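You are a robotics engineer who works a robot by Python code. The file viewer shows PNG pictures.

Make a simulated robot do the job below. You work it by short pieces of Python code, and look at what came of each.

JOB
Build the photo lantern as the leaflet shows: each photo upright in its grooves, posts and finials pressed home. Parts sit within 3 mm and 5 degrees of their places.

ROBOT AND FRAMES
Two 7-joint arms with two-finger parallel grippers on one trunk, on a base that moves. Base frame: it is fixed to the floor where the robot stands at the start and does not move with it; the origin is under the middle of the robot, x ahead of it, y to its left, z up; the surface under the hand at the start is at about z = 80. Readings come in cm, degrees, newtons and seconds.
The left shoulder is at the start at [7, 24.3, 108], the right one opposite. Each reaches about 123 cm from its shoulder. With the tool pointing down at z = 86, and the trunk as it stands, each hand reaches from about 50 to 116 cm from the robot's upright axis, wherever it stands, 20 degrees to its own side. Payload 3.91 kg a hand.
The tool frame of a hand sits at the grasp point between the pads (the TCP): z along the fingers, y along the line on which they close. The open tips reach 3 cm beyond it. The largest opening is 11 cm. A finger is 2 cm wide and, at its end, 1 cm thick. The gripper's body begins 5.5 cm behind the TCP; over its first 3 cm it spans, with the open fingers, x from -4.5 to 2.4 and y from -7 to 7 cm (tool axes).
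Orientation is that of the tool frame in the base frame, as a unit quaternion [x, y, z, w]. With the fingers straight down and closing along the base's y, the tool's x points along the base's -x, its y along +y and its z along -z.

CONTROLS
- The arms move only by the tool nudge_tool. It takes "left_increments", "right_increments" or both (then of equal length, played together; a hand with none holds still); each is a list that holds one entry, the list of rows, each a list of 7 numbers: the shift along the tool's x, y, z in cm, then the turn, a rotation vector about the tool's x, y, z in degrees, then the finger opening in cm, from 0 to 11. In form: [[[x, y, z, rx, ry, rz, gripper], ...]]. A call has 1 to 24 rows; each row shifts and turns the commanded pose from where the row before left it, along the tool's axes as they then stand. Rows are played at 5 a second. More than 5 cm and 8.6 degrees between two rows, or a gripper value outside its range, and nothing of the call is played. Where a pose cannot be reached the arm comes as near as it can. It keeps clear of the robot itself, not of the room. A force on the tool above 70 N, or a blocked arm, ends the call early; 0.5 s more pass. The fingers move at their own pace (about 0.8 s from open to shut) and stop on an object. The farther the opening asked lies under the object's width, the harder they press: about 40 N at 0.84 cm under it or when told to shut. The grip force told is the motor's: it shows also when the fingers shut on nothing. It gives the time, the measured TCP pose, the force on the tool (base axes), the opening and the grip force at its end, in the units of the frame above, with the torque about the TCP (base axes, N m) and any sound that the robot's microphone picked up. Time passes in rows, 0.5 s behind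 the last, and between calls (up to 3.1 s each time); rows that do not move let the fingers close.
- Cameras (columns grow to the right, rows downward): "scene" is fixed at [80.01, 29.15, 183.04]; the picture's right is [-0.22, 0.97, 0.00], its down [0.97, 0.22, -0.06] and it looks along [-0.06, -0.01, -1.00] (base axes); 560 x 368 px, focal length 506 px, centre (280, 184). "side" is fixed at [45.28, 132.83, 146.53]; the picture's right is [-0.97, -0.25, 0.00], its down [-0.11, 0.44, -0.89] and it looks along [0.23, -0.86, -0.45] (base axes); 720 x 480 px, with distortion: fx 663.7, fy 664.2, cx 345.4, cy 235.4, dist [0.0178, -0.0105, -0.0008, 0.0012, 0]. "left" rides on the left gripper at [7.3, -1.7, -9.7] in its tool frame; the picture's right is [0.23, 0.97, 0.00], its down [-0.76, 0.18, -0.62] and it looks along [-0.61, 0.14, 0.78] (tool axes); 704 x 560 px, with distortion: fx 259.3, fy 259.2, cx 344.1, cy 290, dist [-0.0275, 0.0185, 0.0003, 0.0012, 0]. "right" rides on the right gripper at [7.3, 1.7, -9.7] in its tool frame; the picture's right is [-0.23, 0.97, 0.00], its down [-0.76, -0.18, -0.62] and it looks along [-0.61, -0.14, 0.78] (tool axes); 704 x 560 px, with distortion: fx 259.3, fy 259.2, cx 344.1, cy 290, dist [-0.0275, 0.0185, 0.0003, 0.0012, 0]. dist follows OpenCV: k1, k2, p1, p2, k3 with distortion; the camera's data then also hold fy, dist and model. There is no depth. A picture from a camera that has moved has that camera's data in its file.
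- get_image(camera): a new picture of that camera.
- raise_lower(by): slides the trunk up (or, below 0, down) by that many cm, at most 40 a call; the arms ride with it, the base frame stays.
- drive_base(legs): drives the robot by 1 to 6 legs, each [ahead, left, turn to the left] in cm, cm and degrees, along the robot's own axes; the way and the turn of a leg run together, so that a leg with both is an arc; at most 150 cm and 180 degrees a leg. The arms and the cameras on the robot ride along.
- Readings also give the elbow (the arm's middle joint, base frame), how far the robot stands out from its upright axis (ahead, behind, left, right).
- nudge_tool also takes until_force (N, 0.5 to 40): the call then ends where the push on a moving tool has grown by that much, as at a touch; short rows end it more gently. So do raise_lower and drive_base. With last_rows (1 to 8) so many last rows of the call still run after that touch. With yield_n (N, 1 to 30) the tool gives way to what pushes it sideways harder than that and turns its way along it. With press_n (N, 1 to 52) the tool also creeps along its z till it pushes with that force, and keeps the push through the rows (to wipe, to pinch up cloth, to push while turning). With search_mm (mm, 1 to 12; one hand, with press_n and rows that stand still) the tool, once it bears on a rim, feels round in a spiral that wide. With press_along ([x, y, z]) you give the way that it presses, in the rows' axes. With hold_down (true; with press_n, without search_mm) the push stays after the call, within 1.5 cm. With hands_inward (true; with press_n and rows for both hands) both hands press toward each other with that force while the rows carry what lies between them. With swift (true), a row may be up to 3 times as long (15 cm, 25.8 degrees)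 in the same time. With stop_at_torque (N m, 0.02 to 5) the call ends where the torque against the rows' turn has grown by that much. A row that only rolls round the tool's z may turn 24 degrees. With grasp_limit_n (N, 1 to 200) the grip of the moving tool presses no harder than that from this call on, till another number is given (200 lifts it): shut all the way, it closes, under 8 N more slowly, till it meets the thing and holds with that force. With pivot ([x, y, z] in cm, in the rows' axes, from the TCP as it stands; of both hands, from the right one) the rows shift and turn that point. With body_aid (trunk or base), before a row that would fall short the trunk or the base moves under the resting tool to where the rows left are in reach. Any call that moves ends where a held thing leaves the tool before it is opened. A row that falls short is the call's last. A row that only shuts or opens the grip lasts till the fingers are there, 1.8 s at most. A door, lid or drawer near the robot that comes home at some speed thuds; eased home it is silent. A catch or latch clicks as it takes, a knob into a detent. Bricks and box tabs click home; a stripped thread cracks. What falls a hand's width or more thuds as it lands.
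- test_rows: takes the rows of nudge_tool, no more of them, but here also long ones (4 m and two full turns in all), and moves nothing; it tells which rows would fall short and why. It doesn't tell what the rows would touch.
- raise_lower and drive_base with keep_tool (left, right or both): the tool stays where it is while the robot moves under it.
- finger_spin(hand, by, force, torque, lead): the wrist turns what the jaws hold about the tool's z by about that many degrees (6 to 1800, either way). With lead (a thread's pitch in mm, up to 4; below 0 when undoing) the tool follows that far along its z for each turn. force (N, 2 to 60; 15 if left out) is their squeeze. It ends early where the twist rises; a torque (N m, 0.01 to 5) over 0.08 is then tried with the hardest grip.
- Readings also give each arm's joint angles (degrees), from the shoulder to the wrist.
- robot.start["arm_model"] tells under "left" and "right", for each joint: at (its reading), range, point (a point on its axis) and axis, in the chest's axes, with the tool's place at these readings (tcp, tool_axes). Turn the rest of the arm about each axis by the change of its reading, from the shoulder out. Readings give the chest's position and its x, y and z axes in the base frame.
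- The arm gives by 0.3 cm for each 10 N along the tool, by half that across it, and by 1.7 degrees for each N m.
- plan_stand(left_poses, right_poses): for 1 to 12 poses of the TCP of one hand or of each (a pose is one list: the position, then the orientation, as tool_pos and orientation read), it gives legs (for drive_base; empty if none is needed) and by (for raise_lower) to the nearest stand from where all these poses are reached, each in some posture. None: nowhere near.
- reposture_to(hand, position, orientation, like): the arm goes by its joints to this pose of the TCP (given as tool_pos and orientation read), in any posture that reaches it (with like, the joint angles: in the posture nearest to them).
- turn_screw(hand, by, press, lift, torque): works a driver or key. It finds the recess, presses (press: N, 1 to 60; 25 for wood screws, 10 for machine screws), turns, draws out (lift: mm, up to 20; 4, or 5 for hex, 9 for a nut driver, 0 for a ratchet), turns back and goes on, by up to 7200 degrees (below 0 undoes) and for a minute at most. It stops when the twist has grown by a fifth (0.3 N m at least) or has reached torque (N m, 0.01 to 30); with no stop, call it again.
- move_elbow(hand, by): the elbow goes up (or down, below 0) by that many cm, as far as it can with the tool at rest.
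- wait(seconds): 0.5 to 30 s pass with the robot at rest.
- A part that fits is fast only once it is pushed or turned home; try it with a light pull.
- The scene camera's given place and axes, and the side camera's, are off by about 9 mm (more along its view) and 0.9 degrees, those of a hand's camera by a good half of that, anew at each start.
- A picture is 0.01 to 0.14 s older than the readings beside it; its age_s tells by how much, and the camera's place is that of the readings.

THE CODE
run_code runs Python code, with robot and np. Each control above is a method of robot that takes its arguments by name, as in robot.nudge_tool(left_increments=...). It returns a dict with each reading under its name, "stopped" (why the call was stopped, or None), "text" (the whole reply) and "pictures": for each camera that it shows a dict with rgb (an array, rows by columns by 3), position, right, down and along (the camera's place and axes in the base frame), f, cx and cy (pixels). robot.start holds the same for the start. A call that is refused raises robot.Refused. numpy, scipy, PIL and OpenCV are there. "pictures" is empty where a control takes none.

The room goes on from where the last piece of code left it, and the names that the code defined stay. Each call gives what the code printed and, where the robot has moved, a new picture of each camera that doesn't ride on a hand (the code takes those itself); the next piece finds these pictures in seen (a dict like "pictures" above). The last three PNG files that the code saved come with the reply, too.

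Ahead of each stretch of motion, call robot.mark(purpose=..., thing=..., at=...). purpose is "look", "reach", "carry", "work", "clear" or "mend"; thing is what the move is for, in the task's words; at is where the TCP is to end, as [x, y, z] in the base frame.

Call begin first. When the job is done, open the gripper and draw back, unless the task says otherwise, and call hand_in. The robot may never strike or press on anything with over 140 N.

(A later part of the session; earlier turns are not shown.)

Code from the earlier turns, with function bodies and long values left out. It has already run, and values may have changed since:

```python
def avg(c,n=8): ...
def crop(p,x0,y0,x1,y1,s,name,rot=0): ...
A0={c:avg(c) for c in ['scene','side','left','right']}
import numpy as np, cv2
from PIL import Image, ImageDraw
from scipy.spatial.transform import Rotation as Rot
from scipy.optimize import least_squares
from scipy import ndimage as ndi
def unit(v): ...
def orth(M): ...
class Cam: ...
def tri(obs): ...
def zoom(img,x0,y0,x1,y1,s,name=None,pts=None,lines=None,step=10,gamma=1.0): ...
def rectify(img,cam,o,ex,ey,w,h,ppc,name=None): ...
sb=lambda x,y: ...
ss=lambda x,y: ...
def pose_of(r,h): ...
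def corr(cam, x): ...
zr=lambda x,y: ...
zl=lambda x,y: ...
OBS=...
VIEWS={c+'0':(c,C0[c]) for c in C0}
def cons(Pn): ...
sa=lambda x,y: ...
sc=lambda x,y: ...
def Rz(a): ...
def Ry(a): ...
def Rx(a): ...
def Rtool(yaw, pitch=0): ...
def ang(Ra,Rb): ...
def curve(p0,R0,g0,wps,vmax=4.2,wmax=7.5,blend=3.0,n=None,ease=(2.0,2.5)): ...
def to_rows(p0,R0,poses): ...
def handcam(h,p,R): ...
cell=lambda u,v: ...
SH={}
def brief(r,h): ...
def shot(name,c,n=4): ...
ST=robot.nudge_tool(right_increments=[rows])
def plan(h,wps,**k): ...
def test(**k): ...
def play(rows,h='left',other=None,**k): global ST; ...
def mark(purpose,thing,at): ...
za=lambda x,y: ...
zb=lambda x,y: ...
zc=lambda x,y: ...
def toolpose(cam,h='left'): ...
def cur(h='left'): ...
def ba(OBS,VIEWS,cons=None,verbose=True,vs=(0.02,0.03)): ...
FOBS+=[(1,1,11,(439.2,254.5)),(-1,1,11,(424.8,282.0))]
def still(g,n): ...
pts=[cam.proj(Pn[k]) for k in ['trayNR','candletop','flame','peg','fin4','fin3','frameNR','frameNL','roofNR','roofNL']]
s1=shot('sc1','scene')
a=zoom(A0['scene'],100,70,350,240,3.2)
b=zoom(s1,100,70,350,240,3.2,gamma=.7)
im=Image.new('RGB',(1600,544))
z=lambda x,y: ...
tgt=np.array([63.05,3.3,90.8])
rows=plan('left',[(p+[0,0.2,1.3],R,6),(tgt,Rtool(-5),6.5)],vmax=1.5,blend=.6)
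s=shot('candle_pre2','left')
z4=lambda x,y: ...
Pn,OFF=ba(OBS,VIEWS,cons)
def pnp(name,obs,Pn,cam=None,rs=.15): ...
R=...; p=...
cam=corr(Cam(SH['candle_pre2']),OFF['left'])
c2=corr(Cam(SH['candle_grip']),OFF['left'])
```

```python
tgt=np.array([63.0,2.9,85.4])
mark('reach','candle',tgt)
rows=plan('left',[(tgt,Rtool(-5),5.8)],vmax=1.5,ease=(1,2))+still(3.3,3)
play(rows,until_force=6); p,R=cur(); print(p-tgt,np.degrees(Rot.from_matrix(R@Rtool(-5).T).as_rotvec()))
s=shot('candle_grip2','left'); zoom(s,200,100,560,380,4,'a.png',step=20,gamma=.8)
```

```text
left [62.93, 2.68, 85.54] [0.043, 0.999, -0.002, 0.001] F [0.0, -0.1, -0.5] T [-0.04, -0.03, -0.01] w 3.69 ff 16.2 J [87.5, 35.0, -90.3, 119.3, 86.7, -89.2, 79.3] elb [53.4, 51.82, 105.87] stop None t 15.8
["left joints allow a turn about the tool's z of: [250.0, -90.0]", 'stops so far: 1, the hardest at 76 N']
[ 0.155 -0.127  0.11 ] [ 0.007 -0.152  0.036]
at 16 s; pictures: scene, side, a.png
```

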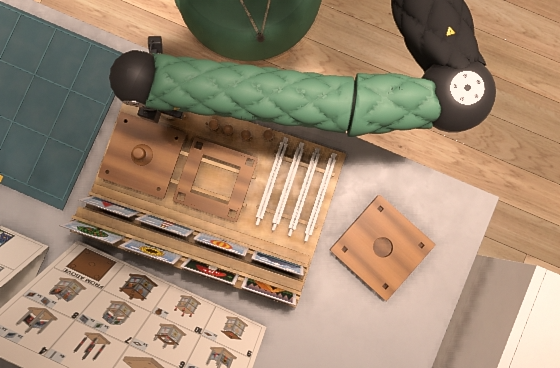

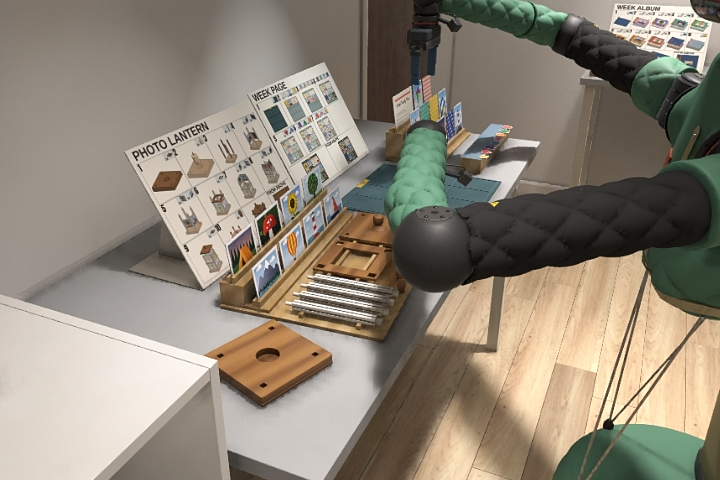

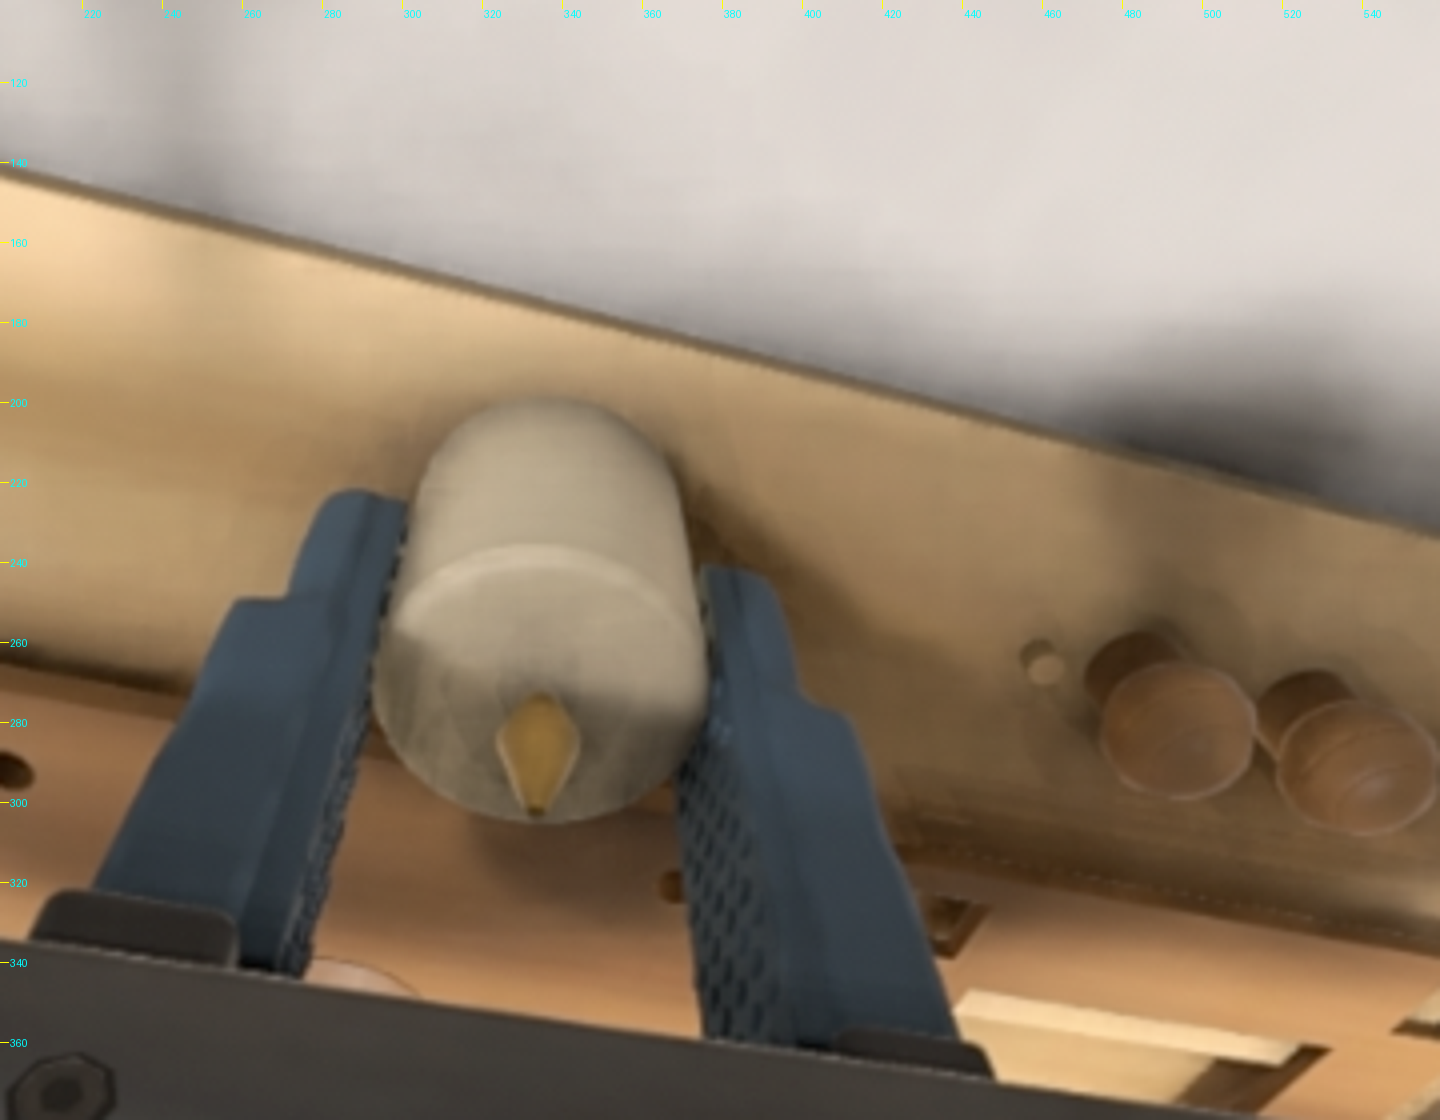

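```python
Hc=np.mean([Pn['hole_'+k] for k in('far','right','near','left')],0); print(Hc)
p,R=cur(); tgt=np.array([Hc[0],Hc[1],89.3])
mark('carry','candle',tgt)
rows=plan('left',[(p+[0,0,7],Rtool(-5),3.3),(tgt+[-1,-4,3.5],Rtool(-5),3.3),(tgt,Rtool(-5),3.3)],blend=4)
play(rows); p,R=cur(); print(p-tgt,np.degrees(Rot.from_matrix(R@Rtool(-5).T).as_rotvec()))
s=shot('candle_place','left'); zoom(s,100,60,560,400,3.4,'a.png',step=20,gamma=.8,pts=corr(Cam(s),OFF['left']).proj(np.array([Pn['hole_'+k] for k in('far','right','near','left')])))
```

```text
[80.411 51.059 81.899]
left [80.21, 50.78, 89.15] [0.043, 0.999, -0.002, 0.0] F [-0.1, -0.1, 0.5] T [0.02, 0.0, -0.01] w 3.69 ff 15.9 J [86.2, 64.4, -84.9, 93.0, 88.3, -91.3, 23.4] elb [34.0, 71.39, 107.37] stop None t 20.1
["left joints allow a turn about the tool's z of: [190.0, -150.0]", 'stops so far: 1, the hardest at 76 N']
[ 0.028 -0.128 -0.225] [-0.105 -0.053  0.012]
at 20 s; pictures: scene, side, a.png
```

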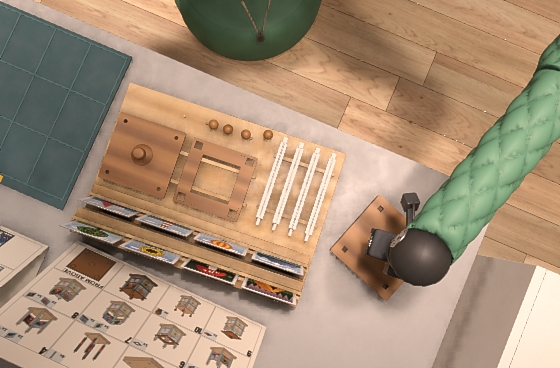

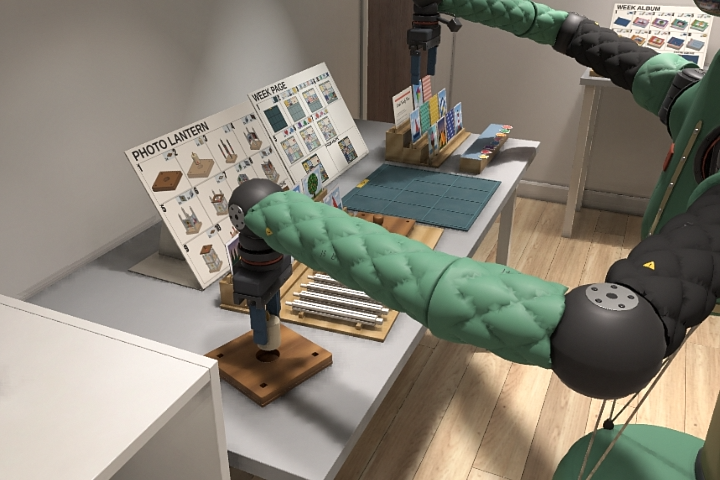

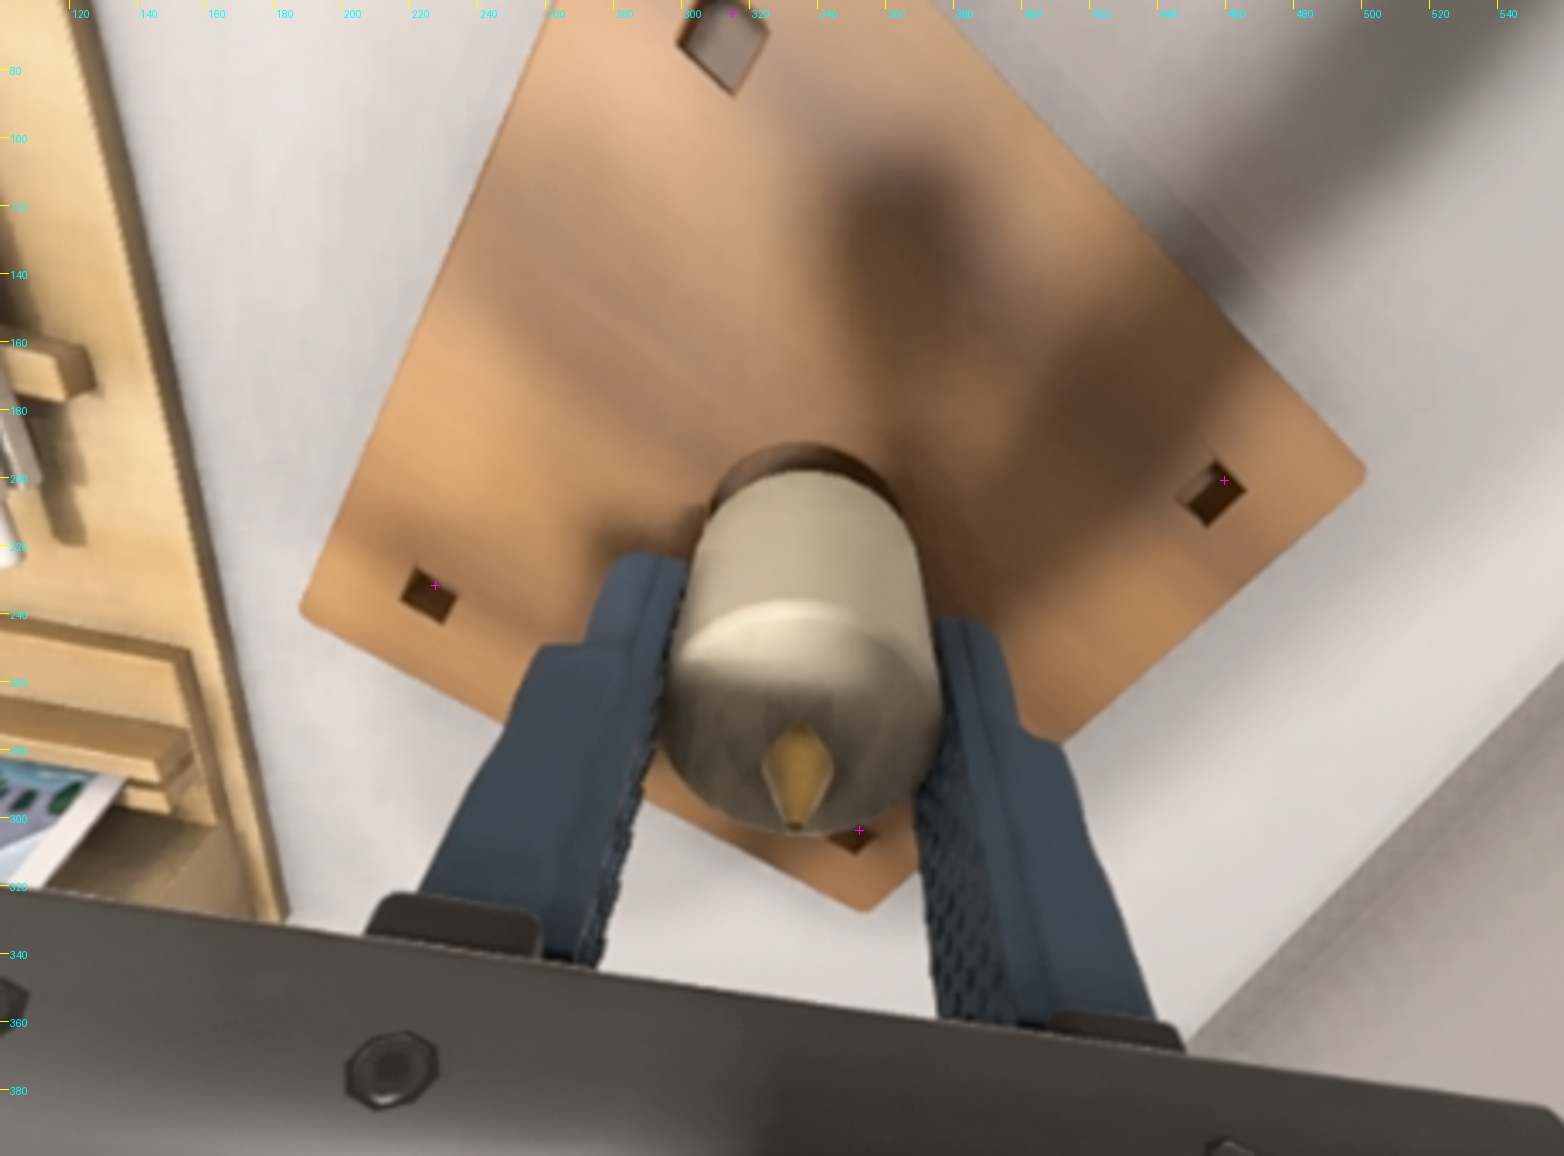

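```python
lib4=r'''
def seg(a,b,n=None,m=.12):
    a,b=np.asarray(a,float),np.asarray(b,float); L=np.linalg.norm(b-a); n=n or 6
    t=np.linspace(m,1-m,n)[:,None]; return np.c_[a+(b-a)*t,np.tile((b-a)/L,(n,1))]
def poly(P,n=None,m=.12): return np.vstack([seg(P[i],P[(i+1)%len(P)],n,m) for i in range(len(P))])
def circ(c,r,e1=(1,0,0),e2=(0,1,0),a0=0,a1=360,n=24):
    a=np.radians(np.linspace(a0,a1,n,endpoint=(a1-a0)<360))[:,None]; e1,e2=np.array(e1,float),np.array(e2,float)
    return np.c_[np.asarray(c)+r*(np.cos(a)*e1+np.sin(a)*e2),-np.sin(a)*e1+np.cos(a)*e2]
def sq(c,R,h,n=None,m=.12): return poly([np.asarray(c)+R@np.array([a*h,b*h,0]) for a,b in((1,1),(-1,1),(-1,-1),(1,-1))],n,m)
def cylsil(cam,a,b,r,n=8,m=.1):
    a,b=np.asarray(a,float),np.asarray(b,float); ax=unit(b-a); v=cam.pos-a; v=v-ax*(v@ax); D=np.linalg.norm(v); v/=D; w=np.cross(ax,v)
    return [seg(a+r*(r/D*v+s*np.sqrt(1-(r/D)**2)*w),b+r*(r/D*v+s*np.sqrt(1-(r/D)**2)*w),n,m) for s in(1,-1)]
def sphsil(cam,c,r,a0=0,a1=360,n=24):
    c=np.asarray(c,float); v=cam.pos-c; D=np.linalg.norm(v); v/=D; e1=unit(cam.R[:,0]-v*(v@cam.R[:,0])); e2=np.cross(e1,v)
    return circ(c+v*r*r/D,r*np.sqrt(1-(r/D)**2),e1,e2,a0,a1,n)
def pe(cam,E):
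    u=cam.proj(E[:,:3]); t=cam.proj(E[:,:3]+.01*E[:,3:6])-u; t/=np.linalg.norm(t,axis=1,keepdims=True)+1e-12
    return u,np.c_[-t[:,1],t[:,0]]
def find_edges(img,u,n,rng,thr=4,pol=None):
    s=np.arange(-rng-1,rng+1.01,.25); t=np.c_[n[:,1],-n[:,0]]; prof=0
    for o in(-.7,0,.7):
        q=u[:,None,:]+s[None,:,None]*n[:,None,:]+o*t[:,None,:]
        prof=prof+np.stack([ndi.map_coordinates(img[...,c],[q[...,1],q[...,0]],order=3,prefilter=False,mode='nearest') for c in range(3)],-1)/3
    d=(prof[:,4:]-prof[:,:-4]); g=np.linalg.norm(d,axis=-1)/np.sqrt(3); ss=s[2:-2]
    if pol is not None: g=np.where(d.sum(-1)*pol[:,None]>=0,g,0)
    pk=np.zeros_like(g,bool); pk[:,1:-1]=(g[:,1:-1]>=g[:,:-2])&(g[:,1:-1]>g[:,2:])
    sc=np.where(pk&(np.abs(ss)<=rng),g*np.exp(-.5*(ss/(rng*.8))**2),0); i=np.clip(sc.argmax(1),1,len(ss)-2); k=np.arange(len(u))
    a,b,c=g[k,i-1],g[k,i],g[k,i+1]; off=ss[i]+.25*np.clip(.5*(a-c)/np.minimum(a-2*b+c,-1e-9),-1,1)
    ok=(sc[k,i]>0)&(b>thr)&(u[:,0]>3)&(u[:,1]>3)&(u[:,0]<img.shape[1]-4)&(u[:,1]<img.shape[0]-4)
    return u+off[:,None]*n,ok,b
def spl(p):
    if 'spl' not in p: p['spl']=np.stack([ndi.spline_filter(np.asarray(p.get('rgbf',p['rgb']),float)[...,c],3) for c in range(3)],-1)
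    return p['spl']
def inpoly(u,polys):
    m=np.zeros(len(u),bool)
    for P in polys or []:
        P=np.array(P,np.float32); m|=np.array([cv2.pointPolygonTest(P,(float(a),float(b)),False)>=0 for a,b in u])
    return m
def efit(model,x0,sig,rngs=(4,2.5,1.5,1.2),prior=None,px=.35,thr=4,verbose=True):
    # model(x) -> list of (shot, cam, edges[N,6 or 7], masks); sig: prior spread of each x about x0
    x0=np.array(x0,float); sig=np.array(sig,float); x=x0.copy()
    for rng in rngs:
        T=[]
        for s,cam,E,mk in model(x):
            u,n=pe(cam,E); q,ok,b=find_edges(spl(s),u,n,rng,thr,E[:,6] if E.shape[1]>6 else None); ok&=~inpoly(u,mk); T.append((q,n,ok))
        def f(x,parts=False):
            r=[(((cam.proj(E[:,:3])-q)*n).sum(1))[ok]/px for (s,cam,E,mk),(q,n,ok) in zip(model(x),T)]
            if parts: return r
            return np.concatenate([np.sign(v)*np.sqrt(2*np.log1p(.5*v*v)) for v in r]+[(x-x0)/sig]+([np.ravel(prior(x))] if prior else []))
        S=least_squares(f,x,x_scale=np.minimum(sig,1),diff_step=None,max_nfev=40); x=S.x
    sd=np.sqrt(np.diag(np.linalg.inv(S.jac.T@S.jac)))
    if verbose: print('fit',[(len(r),round(float(np.median(np.abs(r))*px),2)) if len(r) else (0,0) for r in f(x,True)],'x',x,'sd',sd)
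    efit.T=T; efit.sd=sd
    return x
def show(model,x,i,box,sc,name,gamma=.8,step=20):
    M=model(x); s=M[i][0]; lines=[]; pts=[]
    for (s2,cam,E,mk) in M:
        if s2 is not s: continue
        u,n=pe(cam,E); t=np.c_[n[:,1],-n[:,0]]; k=~inpoly(u,mk)
        lines+=[(a-b*.9,a+b*.9) for a,b in zip(u[k],t[k])]
    return zoom(s,*box,sc,name,lines=lines,gamma=gamma,step=step)
def withpol(E,p): return np.c_[E[:,:6],np.full(len(E),p)]
'''
exec(lib4); open('lib.py','a').write(lib4)
def lcam(n): return corr(Cam(SH[n]),OFF['left'])
def base_edges(c,R,half=7.5,hs=5.475,hh=.42,rr=1.97,recess=True):
    E=[sq(c,R,half,30,.04)]+[sq(c+R@np.array([a*hs,b*hs,0]),R,hh,3,.3) for a in(1,-1) for b in(1,-1)]
    if recess: E.append(circ(c,rr,R[:,0],R[:,1],n=40))
    return np.vstack(E)
s=SH['candle_place']; cam=lcam('candle_place')
GM=[(0,318),(205,332),(222,318),(256,246),(270,243),(279,219),(303,219),(304,208),(318,196),(350,196),(366,212),(376,238),(394,241),(402,270),(414,276),(451,362),(704,395),(704,560),(0,560)]
def m(x):
    R=Rot.from_euler('zyx',x[3:6],degrees=True).as_matrix()
    return [(s,cam,base_edges(x[:3],R,x[6],5.475,x[7],x[8]),[GM])]
x=efit(m,[80.6,50.85,81.9,-29,0,0,7.5,.42,1.97],[1,1,1,3,.5,.5,.3,.1,.2],rngs=(5,3,2,1.2))
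show(m,x,0,(160,0,520,340),3.6,'a.png'); XB1=x
```

```text
fit [(128, 0.09)] x [ 80.741  50.909  81.75  -28.911  -0.366   0.252   7.566   0.476   1.999] sd [0.005 0.004 0.014 0.026 0.16  0.082 0.006 0.004 0.008]
at 20 s; pictures: a.png
```

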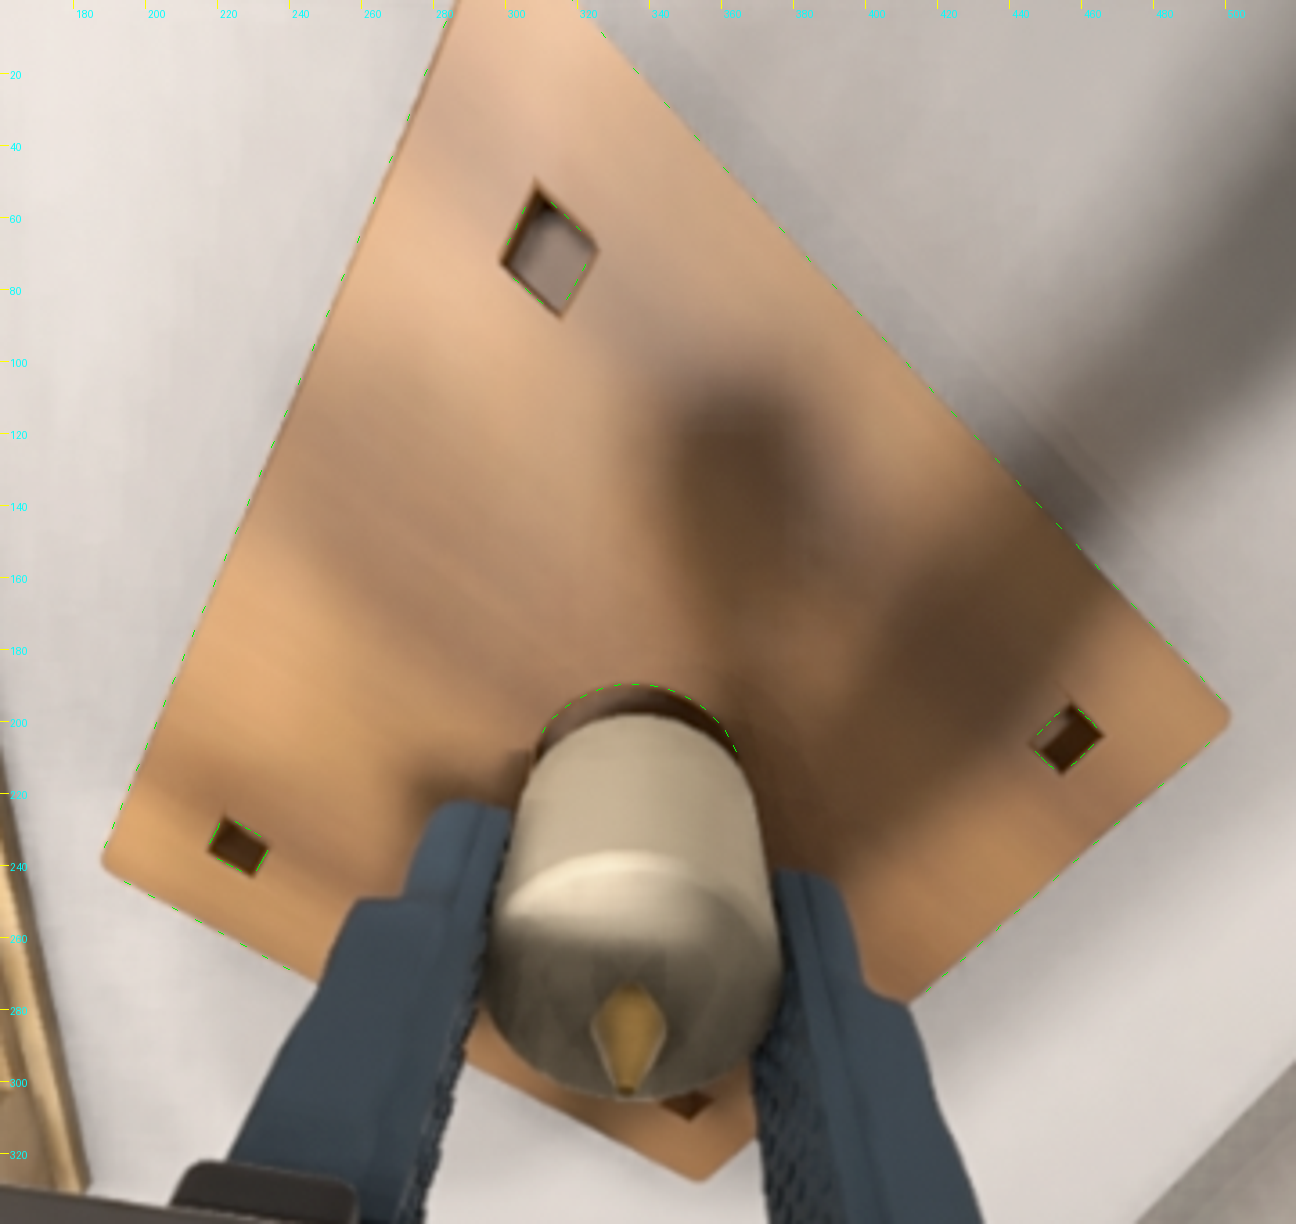

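```python
HN={'hole_far':(1,1),'hole_right':(1,-1),'hole_near':(-1,-1),'hole_left':(-1,1)}
def add_base(name,x,hs=5.475,which=HN,sg=.25):
    cam=lcam(name); R=Rot.from_euler('zyx',x[3:6],degrees=True).as_matrix(); VIEWS[name]=('left',Cam(SH[name]))
    for k in which: OBS.append((name,k,tuple(cam.proj(x[:3]+R@np.array([HN[k][0]*hs,HN[k][1]*hs,0]))),sg))
add_base('candle_place',XB1)
VIEWS['candle_grip2']=('left',Cam(SH['candle_grip2']))
for k,p in dict(fin4=(1178,730),fin3=(1358,767),peg2=(1046,669)).items(): OBS.append(('candle_grip2',k,z4(*p),.5))
FOBS+=[(1,-1,3.69,z4(408,501)),(1,1,3.69,z4(705,566)),(1,-1,6.53,z4(279,477)),(1,1,6.53,z4(816,591)),(-1,1,6.53,z4(768,704)),(1,-1,5.72,z4(324,485)),(1,1,5.72,z4(779,582)),(-1,1,5.72,z4(733,697))]
OBS=[o for o in OBS if not o[1].startswith('corner')]
def cons(Pn):
    r=[]
    for g in (list(HN),['frameNL','frameNR','frameFL','frameFR'],['roofNL','roofNR','roofFL','roofFR'],['trayNL','trayNR'],['fin1','fin2','fin3','fin4'],['mountTL','mountTR']):
        z=np.array([Pn[n][2] for n in g]); r+=list((z-z.mean())/.02)
    L=[]
    for g in (list(HN),['frameNL','frameNR','frameFR','frameFL'],['roofNL','roofNR','roofFR','roofFL']):
        Q=np.array([Pn[n][:2] for n in g]); L+=[np.linalg.norm(Q[i]-Q[i-1]) for i in range(4)]+[np.linalg.norm(Q[i]-Q[i-2])/2**.5 for i in range(2)]
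    cons.L=np.mean(L)
    return r+list((np.array(L)-np.mean(L))/.01)
Pn,OFF=ba(OBS,VIEWS,cons,vs=(.04,.04)); cons(Pn); print('spacing',cons.L,np.mean([Pn[k] for k in HN],0))
s=SH['candle_place']; cam=lcam('candle_place'); p,R=toolpose(Cam(s))
def m(x): return [(s,cam,base_edges(x[:3],Rz(x[3]),x[4],cons.L/2,x[5],x[6]),[GM])]
xb=efit(m,[80.7,50.9,81.8,-29,7.5,.47,2.0],[1,1,1,3,.3,.1,.2],rngs=(3,2,1.2))
def mc(x):
    b=p+R@np.array([x[0],x[1],x[2]]); t=p+R@np.array([x[0],x[1],x[3]])
    E=[circ(b,x[4],R[:,0],R[:,1],-65,65,16),circ(t,x[4]-.05,R[:,0],R[:,1],125,235,12)]+cylsil(cam,b,t,x[4],10,.1)
    return [(s,cam,np.vstack(E),[])]
xc=efit(mc,[0.1,0,5.3,.7,1.9],[.5,.1,.05,.5,.02],rngs=(4,3,2,1.2))
show(mc,xc,0,(270,170,400,320),8,'a.png',step=10)
print('candle bottom',p+R@xc[:3],'recess',xb[:3])
```

```text
cost 74.0 382 {'prior': 0.75, 'scene0': 0.69, 'side0': 0.72, 'left0': 0.54, 'right0': 0.53, 'candle_pre': 0.41, 'candle_grip': 0.43, 'candle_pre2': 0.47, 'candle_place': 0.55, 'candle_grip2': 0.63, 'fing': 1.15, 'cons': 0.22}
{'scene': array([ 0.445, -0.848, -0.174,  0.253,  0.128, -0.003]), 'side': array([-0.209, -0.111, -0.137,  0.836, -0.168,  0.272]), 'left': array([ 0.457, -0.002,  0.77 , -0.567,  0.068,  0.051]), 'right': array([ 0.656,  0.067, -0.25 ,  0.394,  0.052,  0.316])} [-0.041  0.109] cam in tool [ 6.938 -1.147 -9.096]
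spacing 10.822447880359956 [80.529 50.902 82.122]
fit [(127, 0.14)] x [ 80.586  50.889  82.117 -29.114   7.468   0.467   1.984] sd [0.005 0.003 0.013 0.025 0.006 0.004 0.009]
fit [(47, 0.11)] x [-0.012  0.042  5.245  0.734  1.963] sd [0.025 0.006 0.047 0.04  0.009]
candle bottom [80.46  50.962 83.83 ] recess [80.586 50.889 82.117]
at 20 s; pictures: a.png
```

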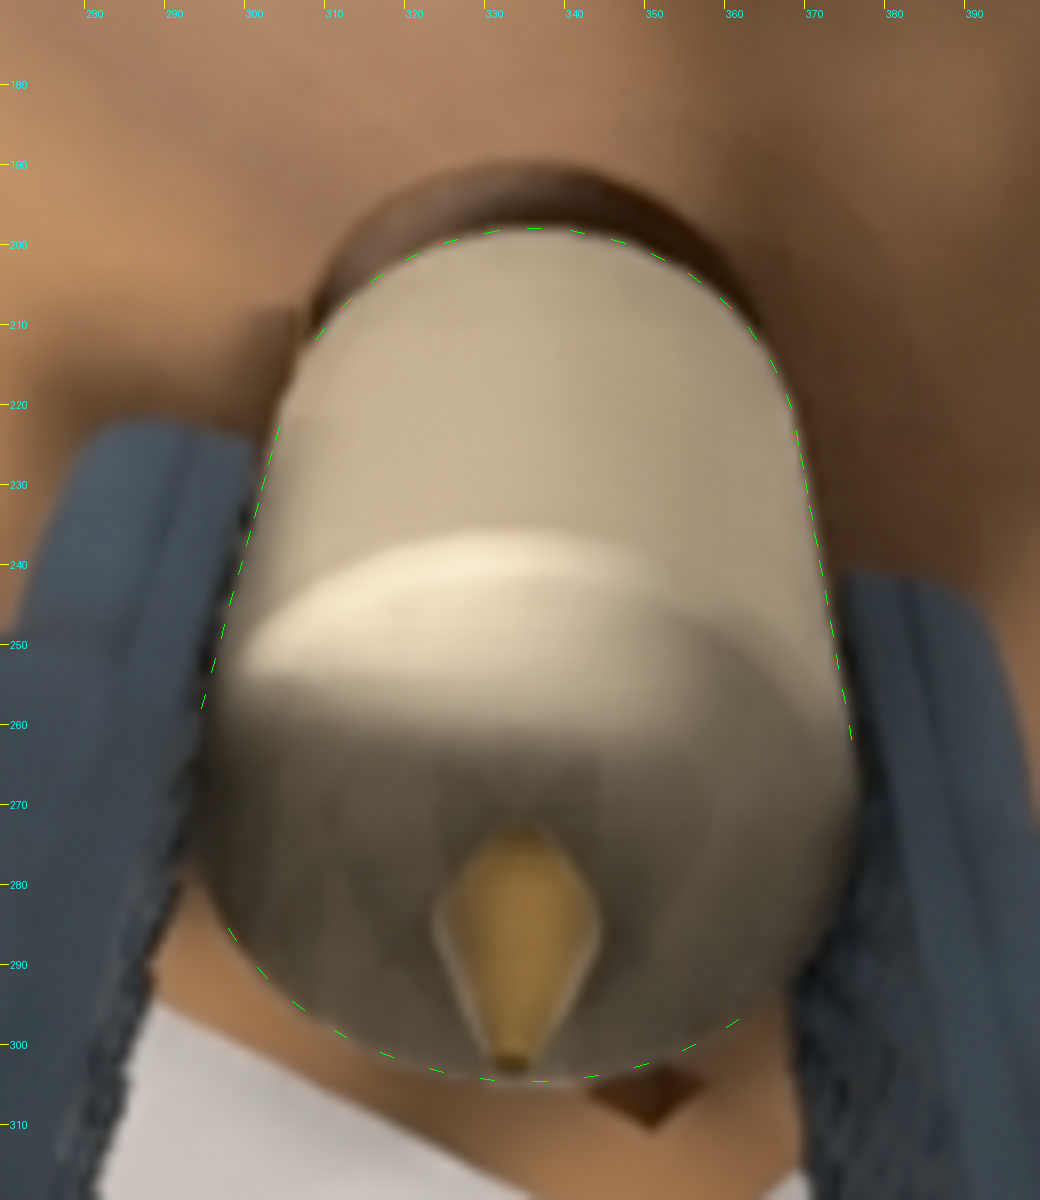

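```python
def wrows(steps,g,R=None,rots=None):
    # world-frame steps -> rows
    if R is None: R=cur()[1]
    rows=[]
    for i,d in enumerate(steps):
        rv=np.zeros(3) if rots is None or i>=len(rots) else R.T@np.array(rots[i],float)
        rows.append([float(v) for v in np.r_[R.T@np.array(d,float),rv,g]]); R=R@Rot.from_rotvec(np.radians(rv)).as_matrix()
    return rows
p0,R=cur()
mark('carry','candle',p0+[.19,-.075,-2.8])
rows=wrows([[.19,-.075,-.5],[0,0,-.5],[0,0,-.35]]+[[0,0,-.22]]*9,3.3,R)
play(rows,until_force=3); p,R=cur(); print(p,p-p0)
s=shot('candle_in','left'); zoom(s,160,0,520,340,3.6,'a.png',step=20,gamma=.8)
```

```text
left [80.37, 50.75, 85.99] [0.044, 0.999, -0.002, 0.001] F [0.5, 0.5, -0.3] T [0.0, -0.04, -0.01] w 3.69 ff 15.4 J [83.9, 64.1, -85.1, 92.7, 87.1, -89.0, 23.4] elb [33.77, 71.26, 106.26] stop None t 22.8
["left joints allow a turn about the tool's z of: [190.0, -150.0]", 'stops so far: 1, the hardest at 76 N']
[80.516 50.947 85.849] [ 0.077  0.016 -3.226]
at 23 s; pictures: scene, side, a.png
```

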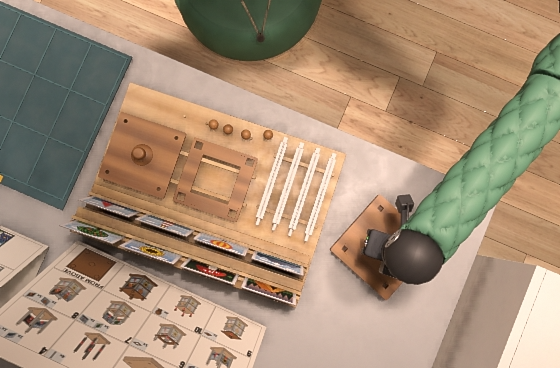

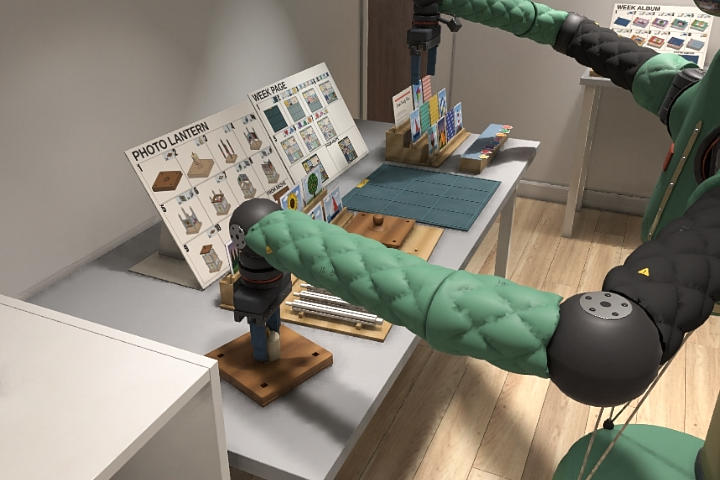

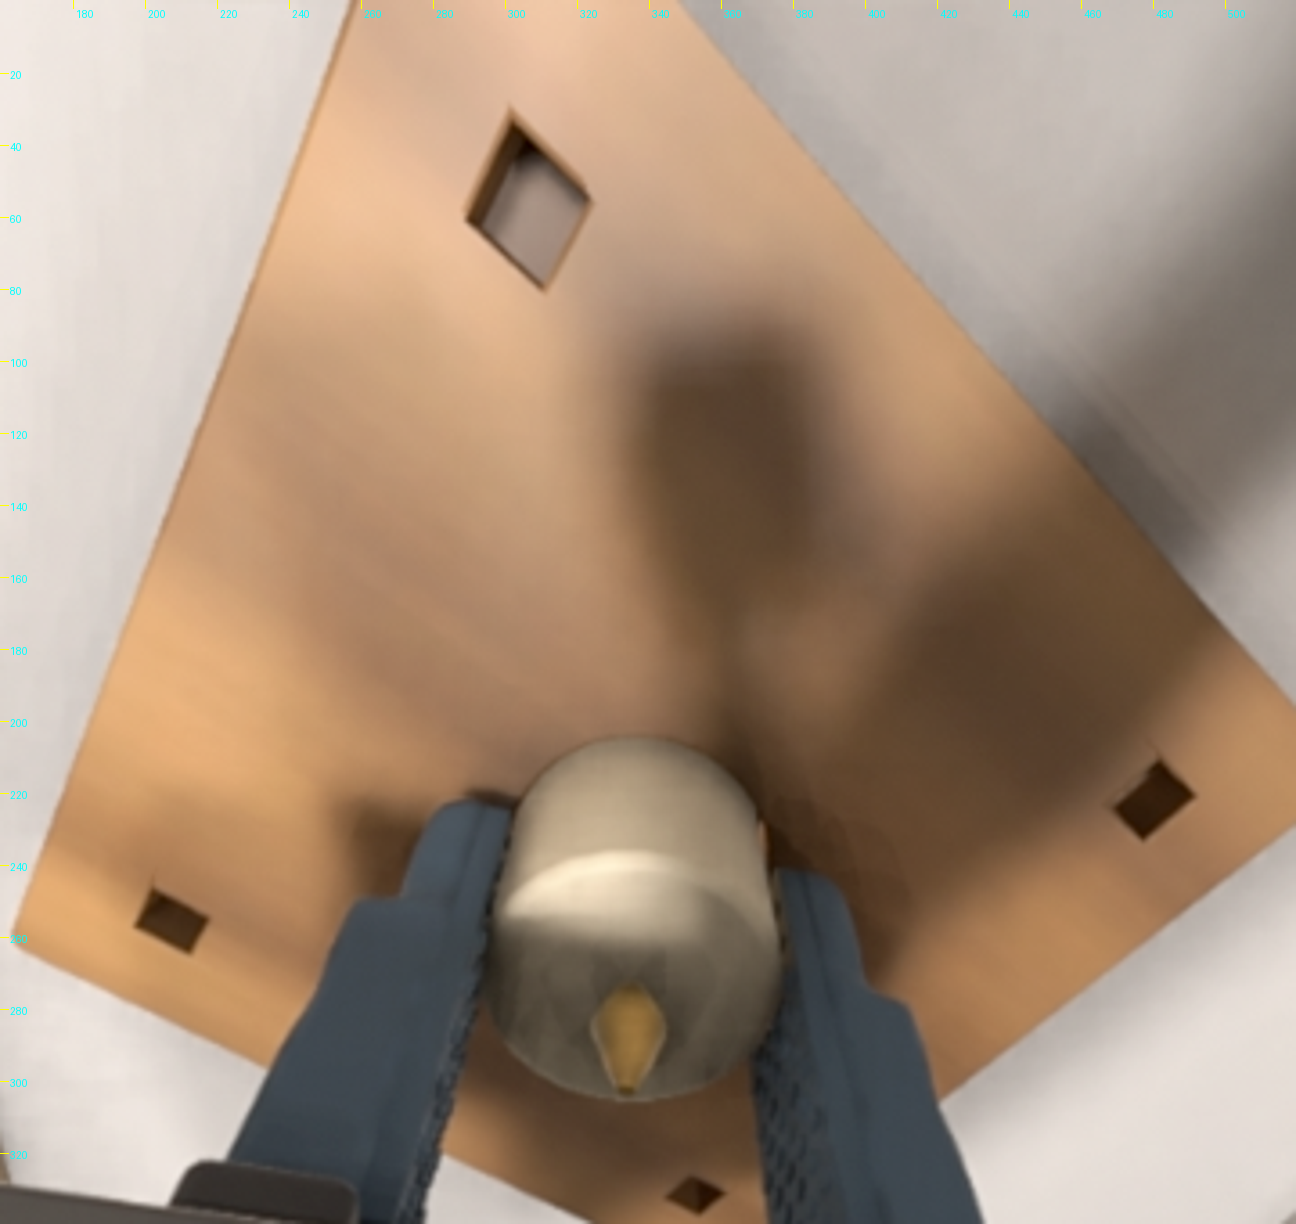

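```python
s=SH['candle_in']; cam=lcam('candle_in')
def m(x): return [(s,cam,base_edges(x[:3],Rz(x[3]),x[4],cons.L/2,x[5],2,recess=False),[GM])]
xb2=efit(m,[80.586,50.889,82.117,-29.1,7.47,.47],[1,1,1,3,.3,.1],rngs=(3,2,1.2))
p0,R=cur()
rows=wrows([[0,0,-.15]]*5,3.3,R)
play(rows,until_force=3); p,R=cur(); print(p,p-p0)
```

```text
fit [(58, 0.06)] x [ 80.617  50.857  82.037 -29.296   7.468   0.467] sd [0.011 0.007 0.013 0.032 0.007 0.004]
left [80.45, 50.73, 85.62] [0.044, 0.999, -0.002, 0.0] F [0.5, 0.3, 0.3] T [0.02, 0.0, -0.02] w 3.69 ff 15.5 J [83.6, 64.1, -85.0, 92.6, 87.0, -88.8, 23.3] elb [33.72, 71.68, 106.23] stop stopped in row 3 (left hand): the force on the tool changed by as much as was asked; the commanded pose now lies on the row's line, as far along as the tool got t 23.9
["left joints allow a turn about the tool's z of: [190.0, -150.0]", 'stops so far: 1, the hardest at 76 N', "stopped in row 3 (left hand): the force on the tool changed by as much as was asked; the commanded pose now lies on the row's line, as far along as the tool got"]
[80.541 50.934 85.739] [ 0.025 -0.014 -0.11 ]
at 24 s; pictures: scene, side
```

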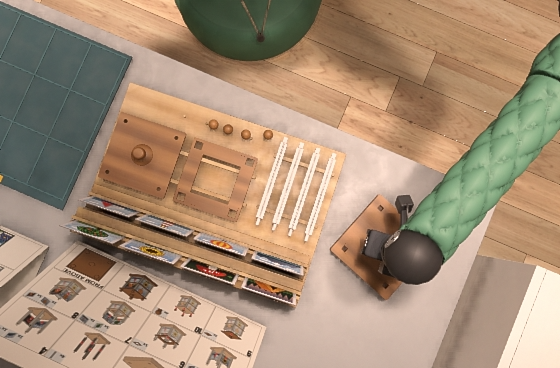

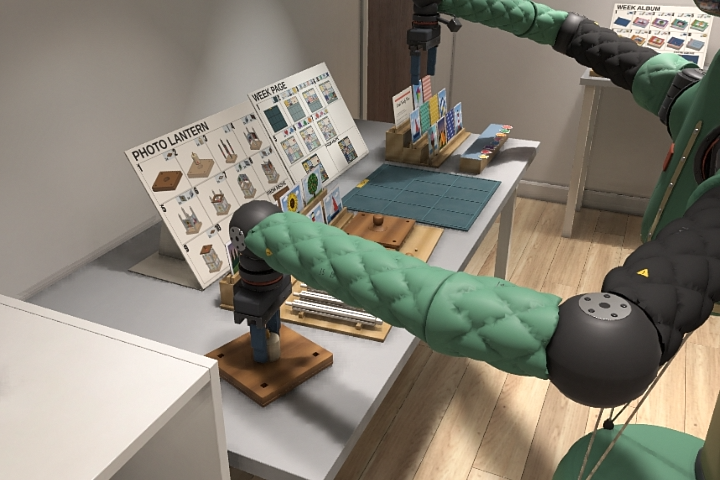

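```python
s=shot('candle_in2','left'); cam=lcam('candle_in2')
xb3=efit(m,[80.586,50.889,82.117,-29.1,7.47,.47],[1,1,1,3,.3,.1],rngs=(3,2,1.2))
def tcam(): return corr(handcam('left',np.zeros(3),np.eye(3)),OFF['left'])
tc=tcam(); z36=lambda x,y:(160+x/3.6-.5,y/3.6-.5)
for nm,q in dict(inner=(510,808),tipout=(440,808),step_in=(403,897),step_out=(358,902),up=(232,1160),car_out=(170,1205),car_in=(355,1180),r_inner=(781,870),r_tipout=(838,880),r_step_in=(866,990),r_step_out=(908,1003),r_up=(985,1222)).items():
    print(nm,[tc.onplane(z36(*q),[xx,0,0],np.array([1.,0,0])) for xx in(1,.5)])
for k in ['post1pin','post1ten','post4pin','post4ten','trayNL','trayNR']: print(k,Pn[k])
s1=shot('sd2','side'); zoom(s1,210,230,330,380,8,'a.png',gamma=.6)
zoom(SH['candle_place'],0,0,200,340,4,'b.png',gamma=1.3)
```

```text
fit [(108, 0.09)] x [ 80.367  50.979  82.247 -29.08    7.474   0.465] sd [0.004 0.002 0.008 0.021 0.004 0.003]
inner [array([ 1.   , -1.961,  3.06 ]), array([ 0.5  , -2.03 ,  4.083])]
tipout [array([ 1.   , -2.852,  2.631]), array([ 0.5  , -2.995,  3.619])]
step_in [array([ 1.   , -2.836,  0.27 ]), array([ 0.5  , -2.978,  1.059])]
step_out [array([ 1.   , -3.275, -0.009]), array([ 0.5  , -3.454,  0.756])]
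up [array([ 1.   , -3.262, -3.985]), array([ 0.5  , -3.44 , -3.554])]
car_out [array([ 1.   , -3.529, -4.504]), array([ 0.5  , -3.73 , -4.117])]
car_in [array([ 1.   , -2.304, -3.995]), array([ 0.5  , -2.402, -3.566])]
r_inner [array([1.   , 1.968, 2.903]), array([0.5  , 2.231, 3.913])]
r_tipout [array([1.   , 2.844, 2.968]), array([0.5  , 3.18 , 3.984])]
r_step_in [array([1.   , 2.779, 0.201]), array([0.5  , 3.109, 0.983])]
r_step_out [array([1.   , 3.306, 0.094]), array([0.5  , 3.68 , 0.868])]
r_up [array([ 1.   ,  3.328, -3.358]), array([ 0.5  ,  3.705, -2.874])]
post1pin [82.735 35.615 82.588]
post1ten [64.35  37.312 82.514]
post4pin [81.75  25.516 82.556]
post4ten [63.446 27.127 82.639]
trayNL [63.637 39.747 80.365]
trayNR [59.233 -6.801 80.373]
at 24 s; pictures: a.png, b.png
```

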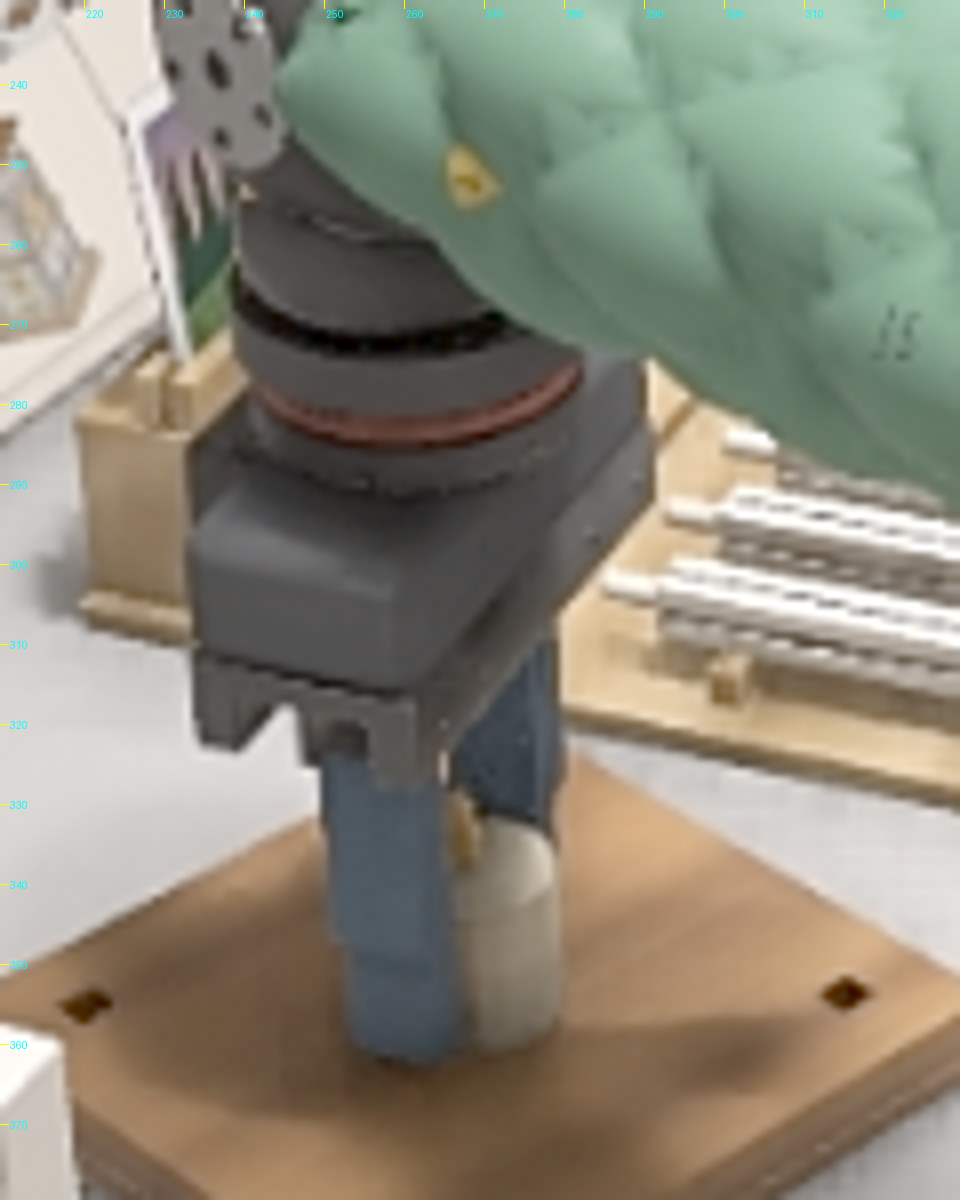

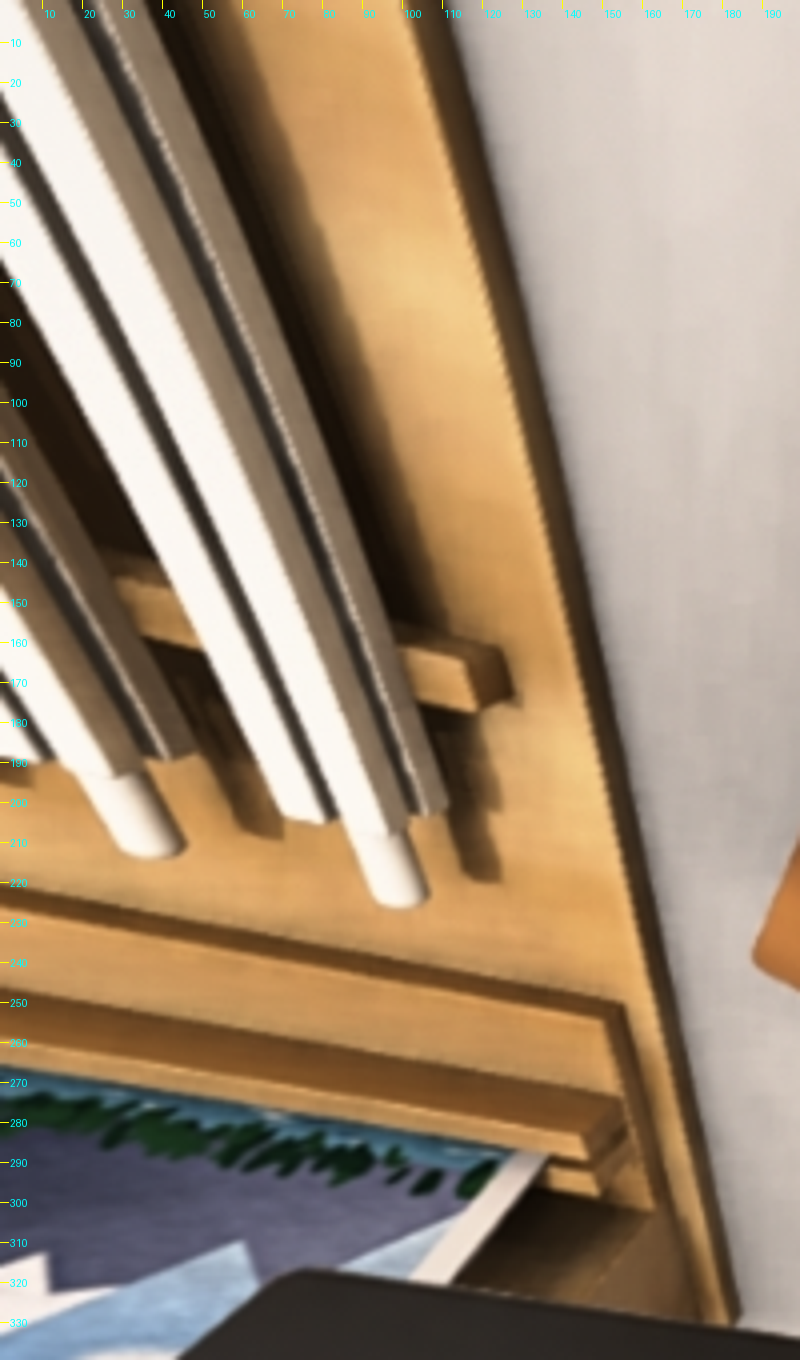

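```python
for n in ['candle_place','candle_in','candle_in2']:
    s=SH[n]; cam=lcam(n)
    def m(x): return [(s,cam,base_edges(x[:3],Rz(x[3]),7.47,cons.L/2,.467,2,recess=False),[GM])]
    xx=efit(m,[80.5,50.9,82.117,-29.1],[1,1,1,3],rngs=(8,5,3,2,1.2))
    p,R=pose_of(s['st'],'left'); q,S=toolpose(Cam(s)); print(n,'derived',q,'reading',p,'diff',q-p,'base if reading',xx[:3]-(q-p), s['st']['left_joint angles'])
for n in ['candle_in2']:
    for i in range(4):
        pp=robot.get_image(camera='left')['pictures']['left']; print(pp['position'],pp['along'],pp['age_s'])
```

```text
fit [(114, 0.11)] x [ 80.584  50.892  82.116 -29.114] sd [0.003 0.003 0.007 0.025]
candle_place derived [80.439 50.931 89.075] reading [80.21 50.78 89.15] diff [ 0.229  0.151 -0.075] base if reading [80.355 50.741 82.191] [86.2, 64.4, -84.9, 93.0, 88.3, -91.3, 23.4]
fit [(110, 0.1)] x [ 80.369  50.999  82.037 -29.262] sd [0.002 0.002 0.005 0.021]
candle_in derived [80.516 50.947 85.849] reading [80.37 50.75 85.99] diff [ 0.146  0.197 -0.141] base if reading [80.223 50.802 82.178] [83.9, 64.1, -85.1, 92.7, 87.1, -89.0, 23.4]
fit [(108, 0.1)] x [ 80.364  50.979  82.254 -29.079] sd [0.002 0.002 0.005 0.021]
candle_in2 derived [80.541 50.934 85.739] reading [80.45 50.73 85.62] diff [0.091 0.204 0.119] base if reading [80.273 50.776 82.135] [83.6, 64.1, -85.0, 92.6, 87.0, -88.8, 23.3]
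[73.11 49.87 95.43] [ 0.617  0.088 -0.782] 0.121
[73.11 49.87 95.43] [ 0.617  0.088 -0.782] 0.121
[73.11 49.87 95.43] [ 0.617  0.088 -0.782] 0.121
[73.11 49.87 95.43] [ 0.617  0.088 -0.782] 0.121
at 24 s; pictures: none, as the robot has not moved
```

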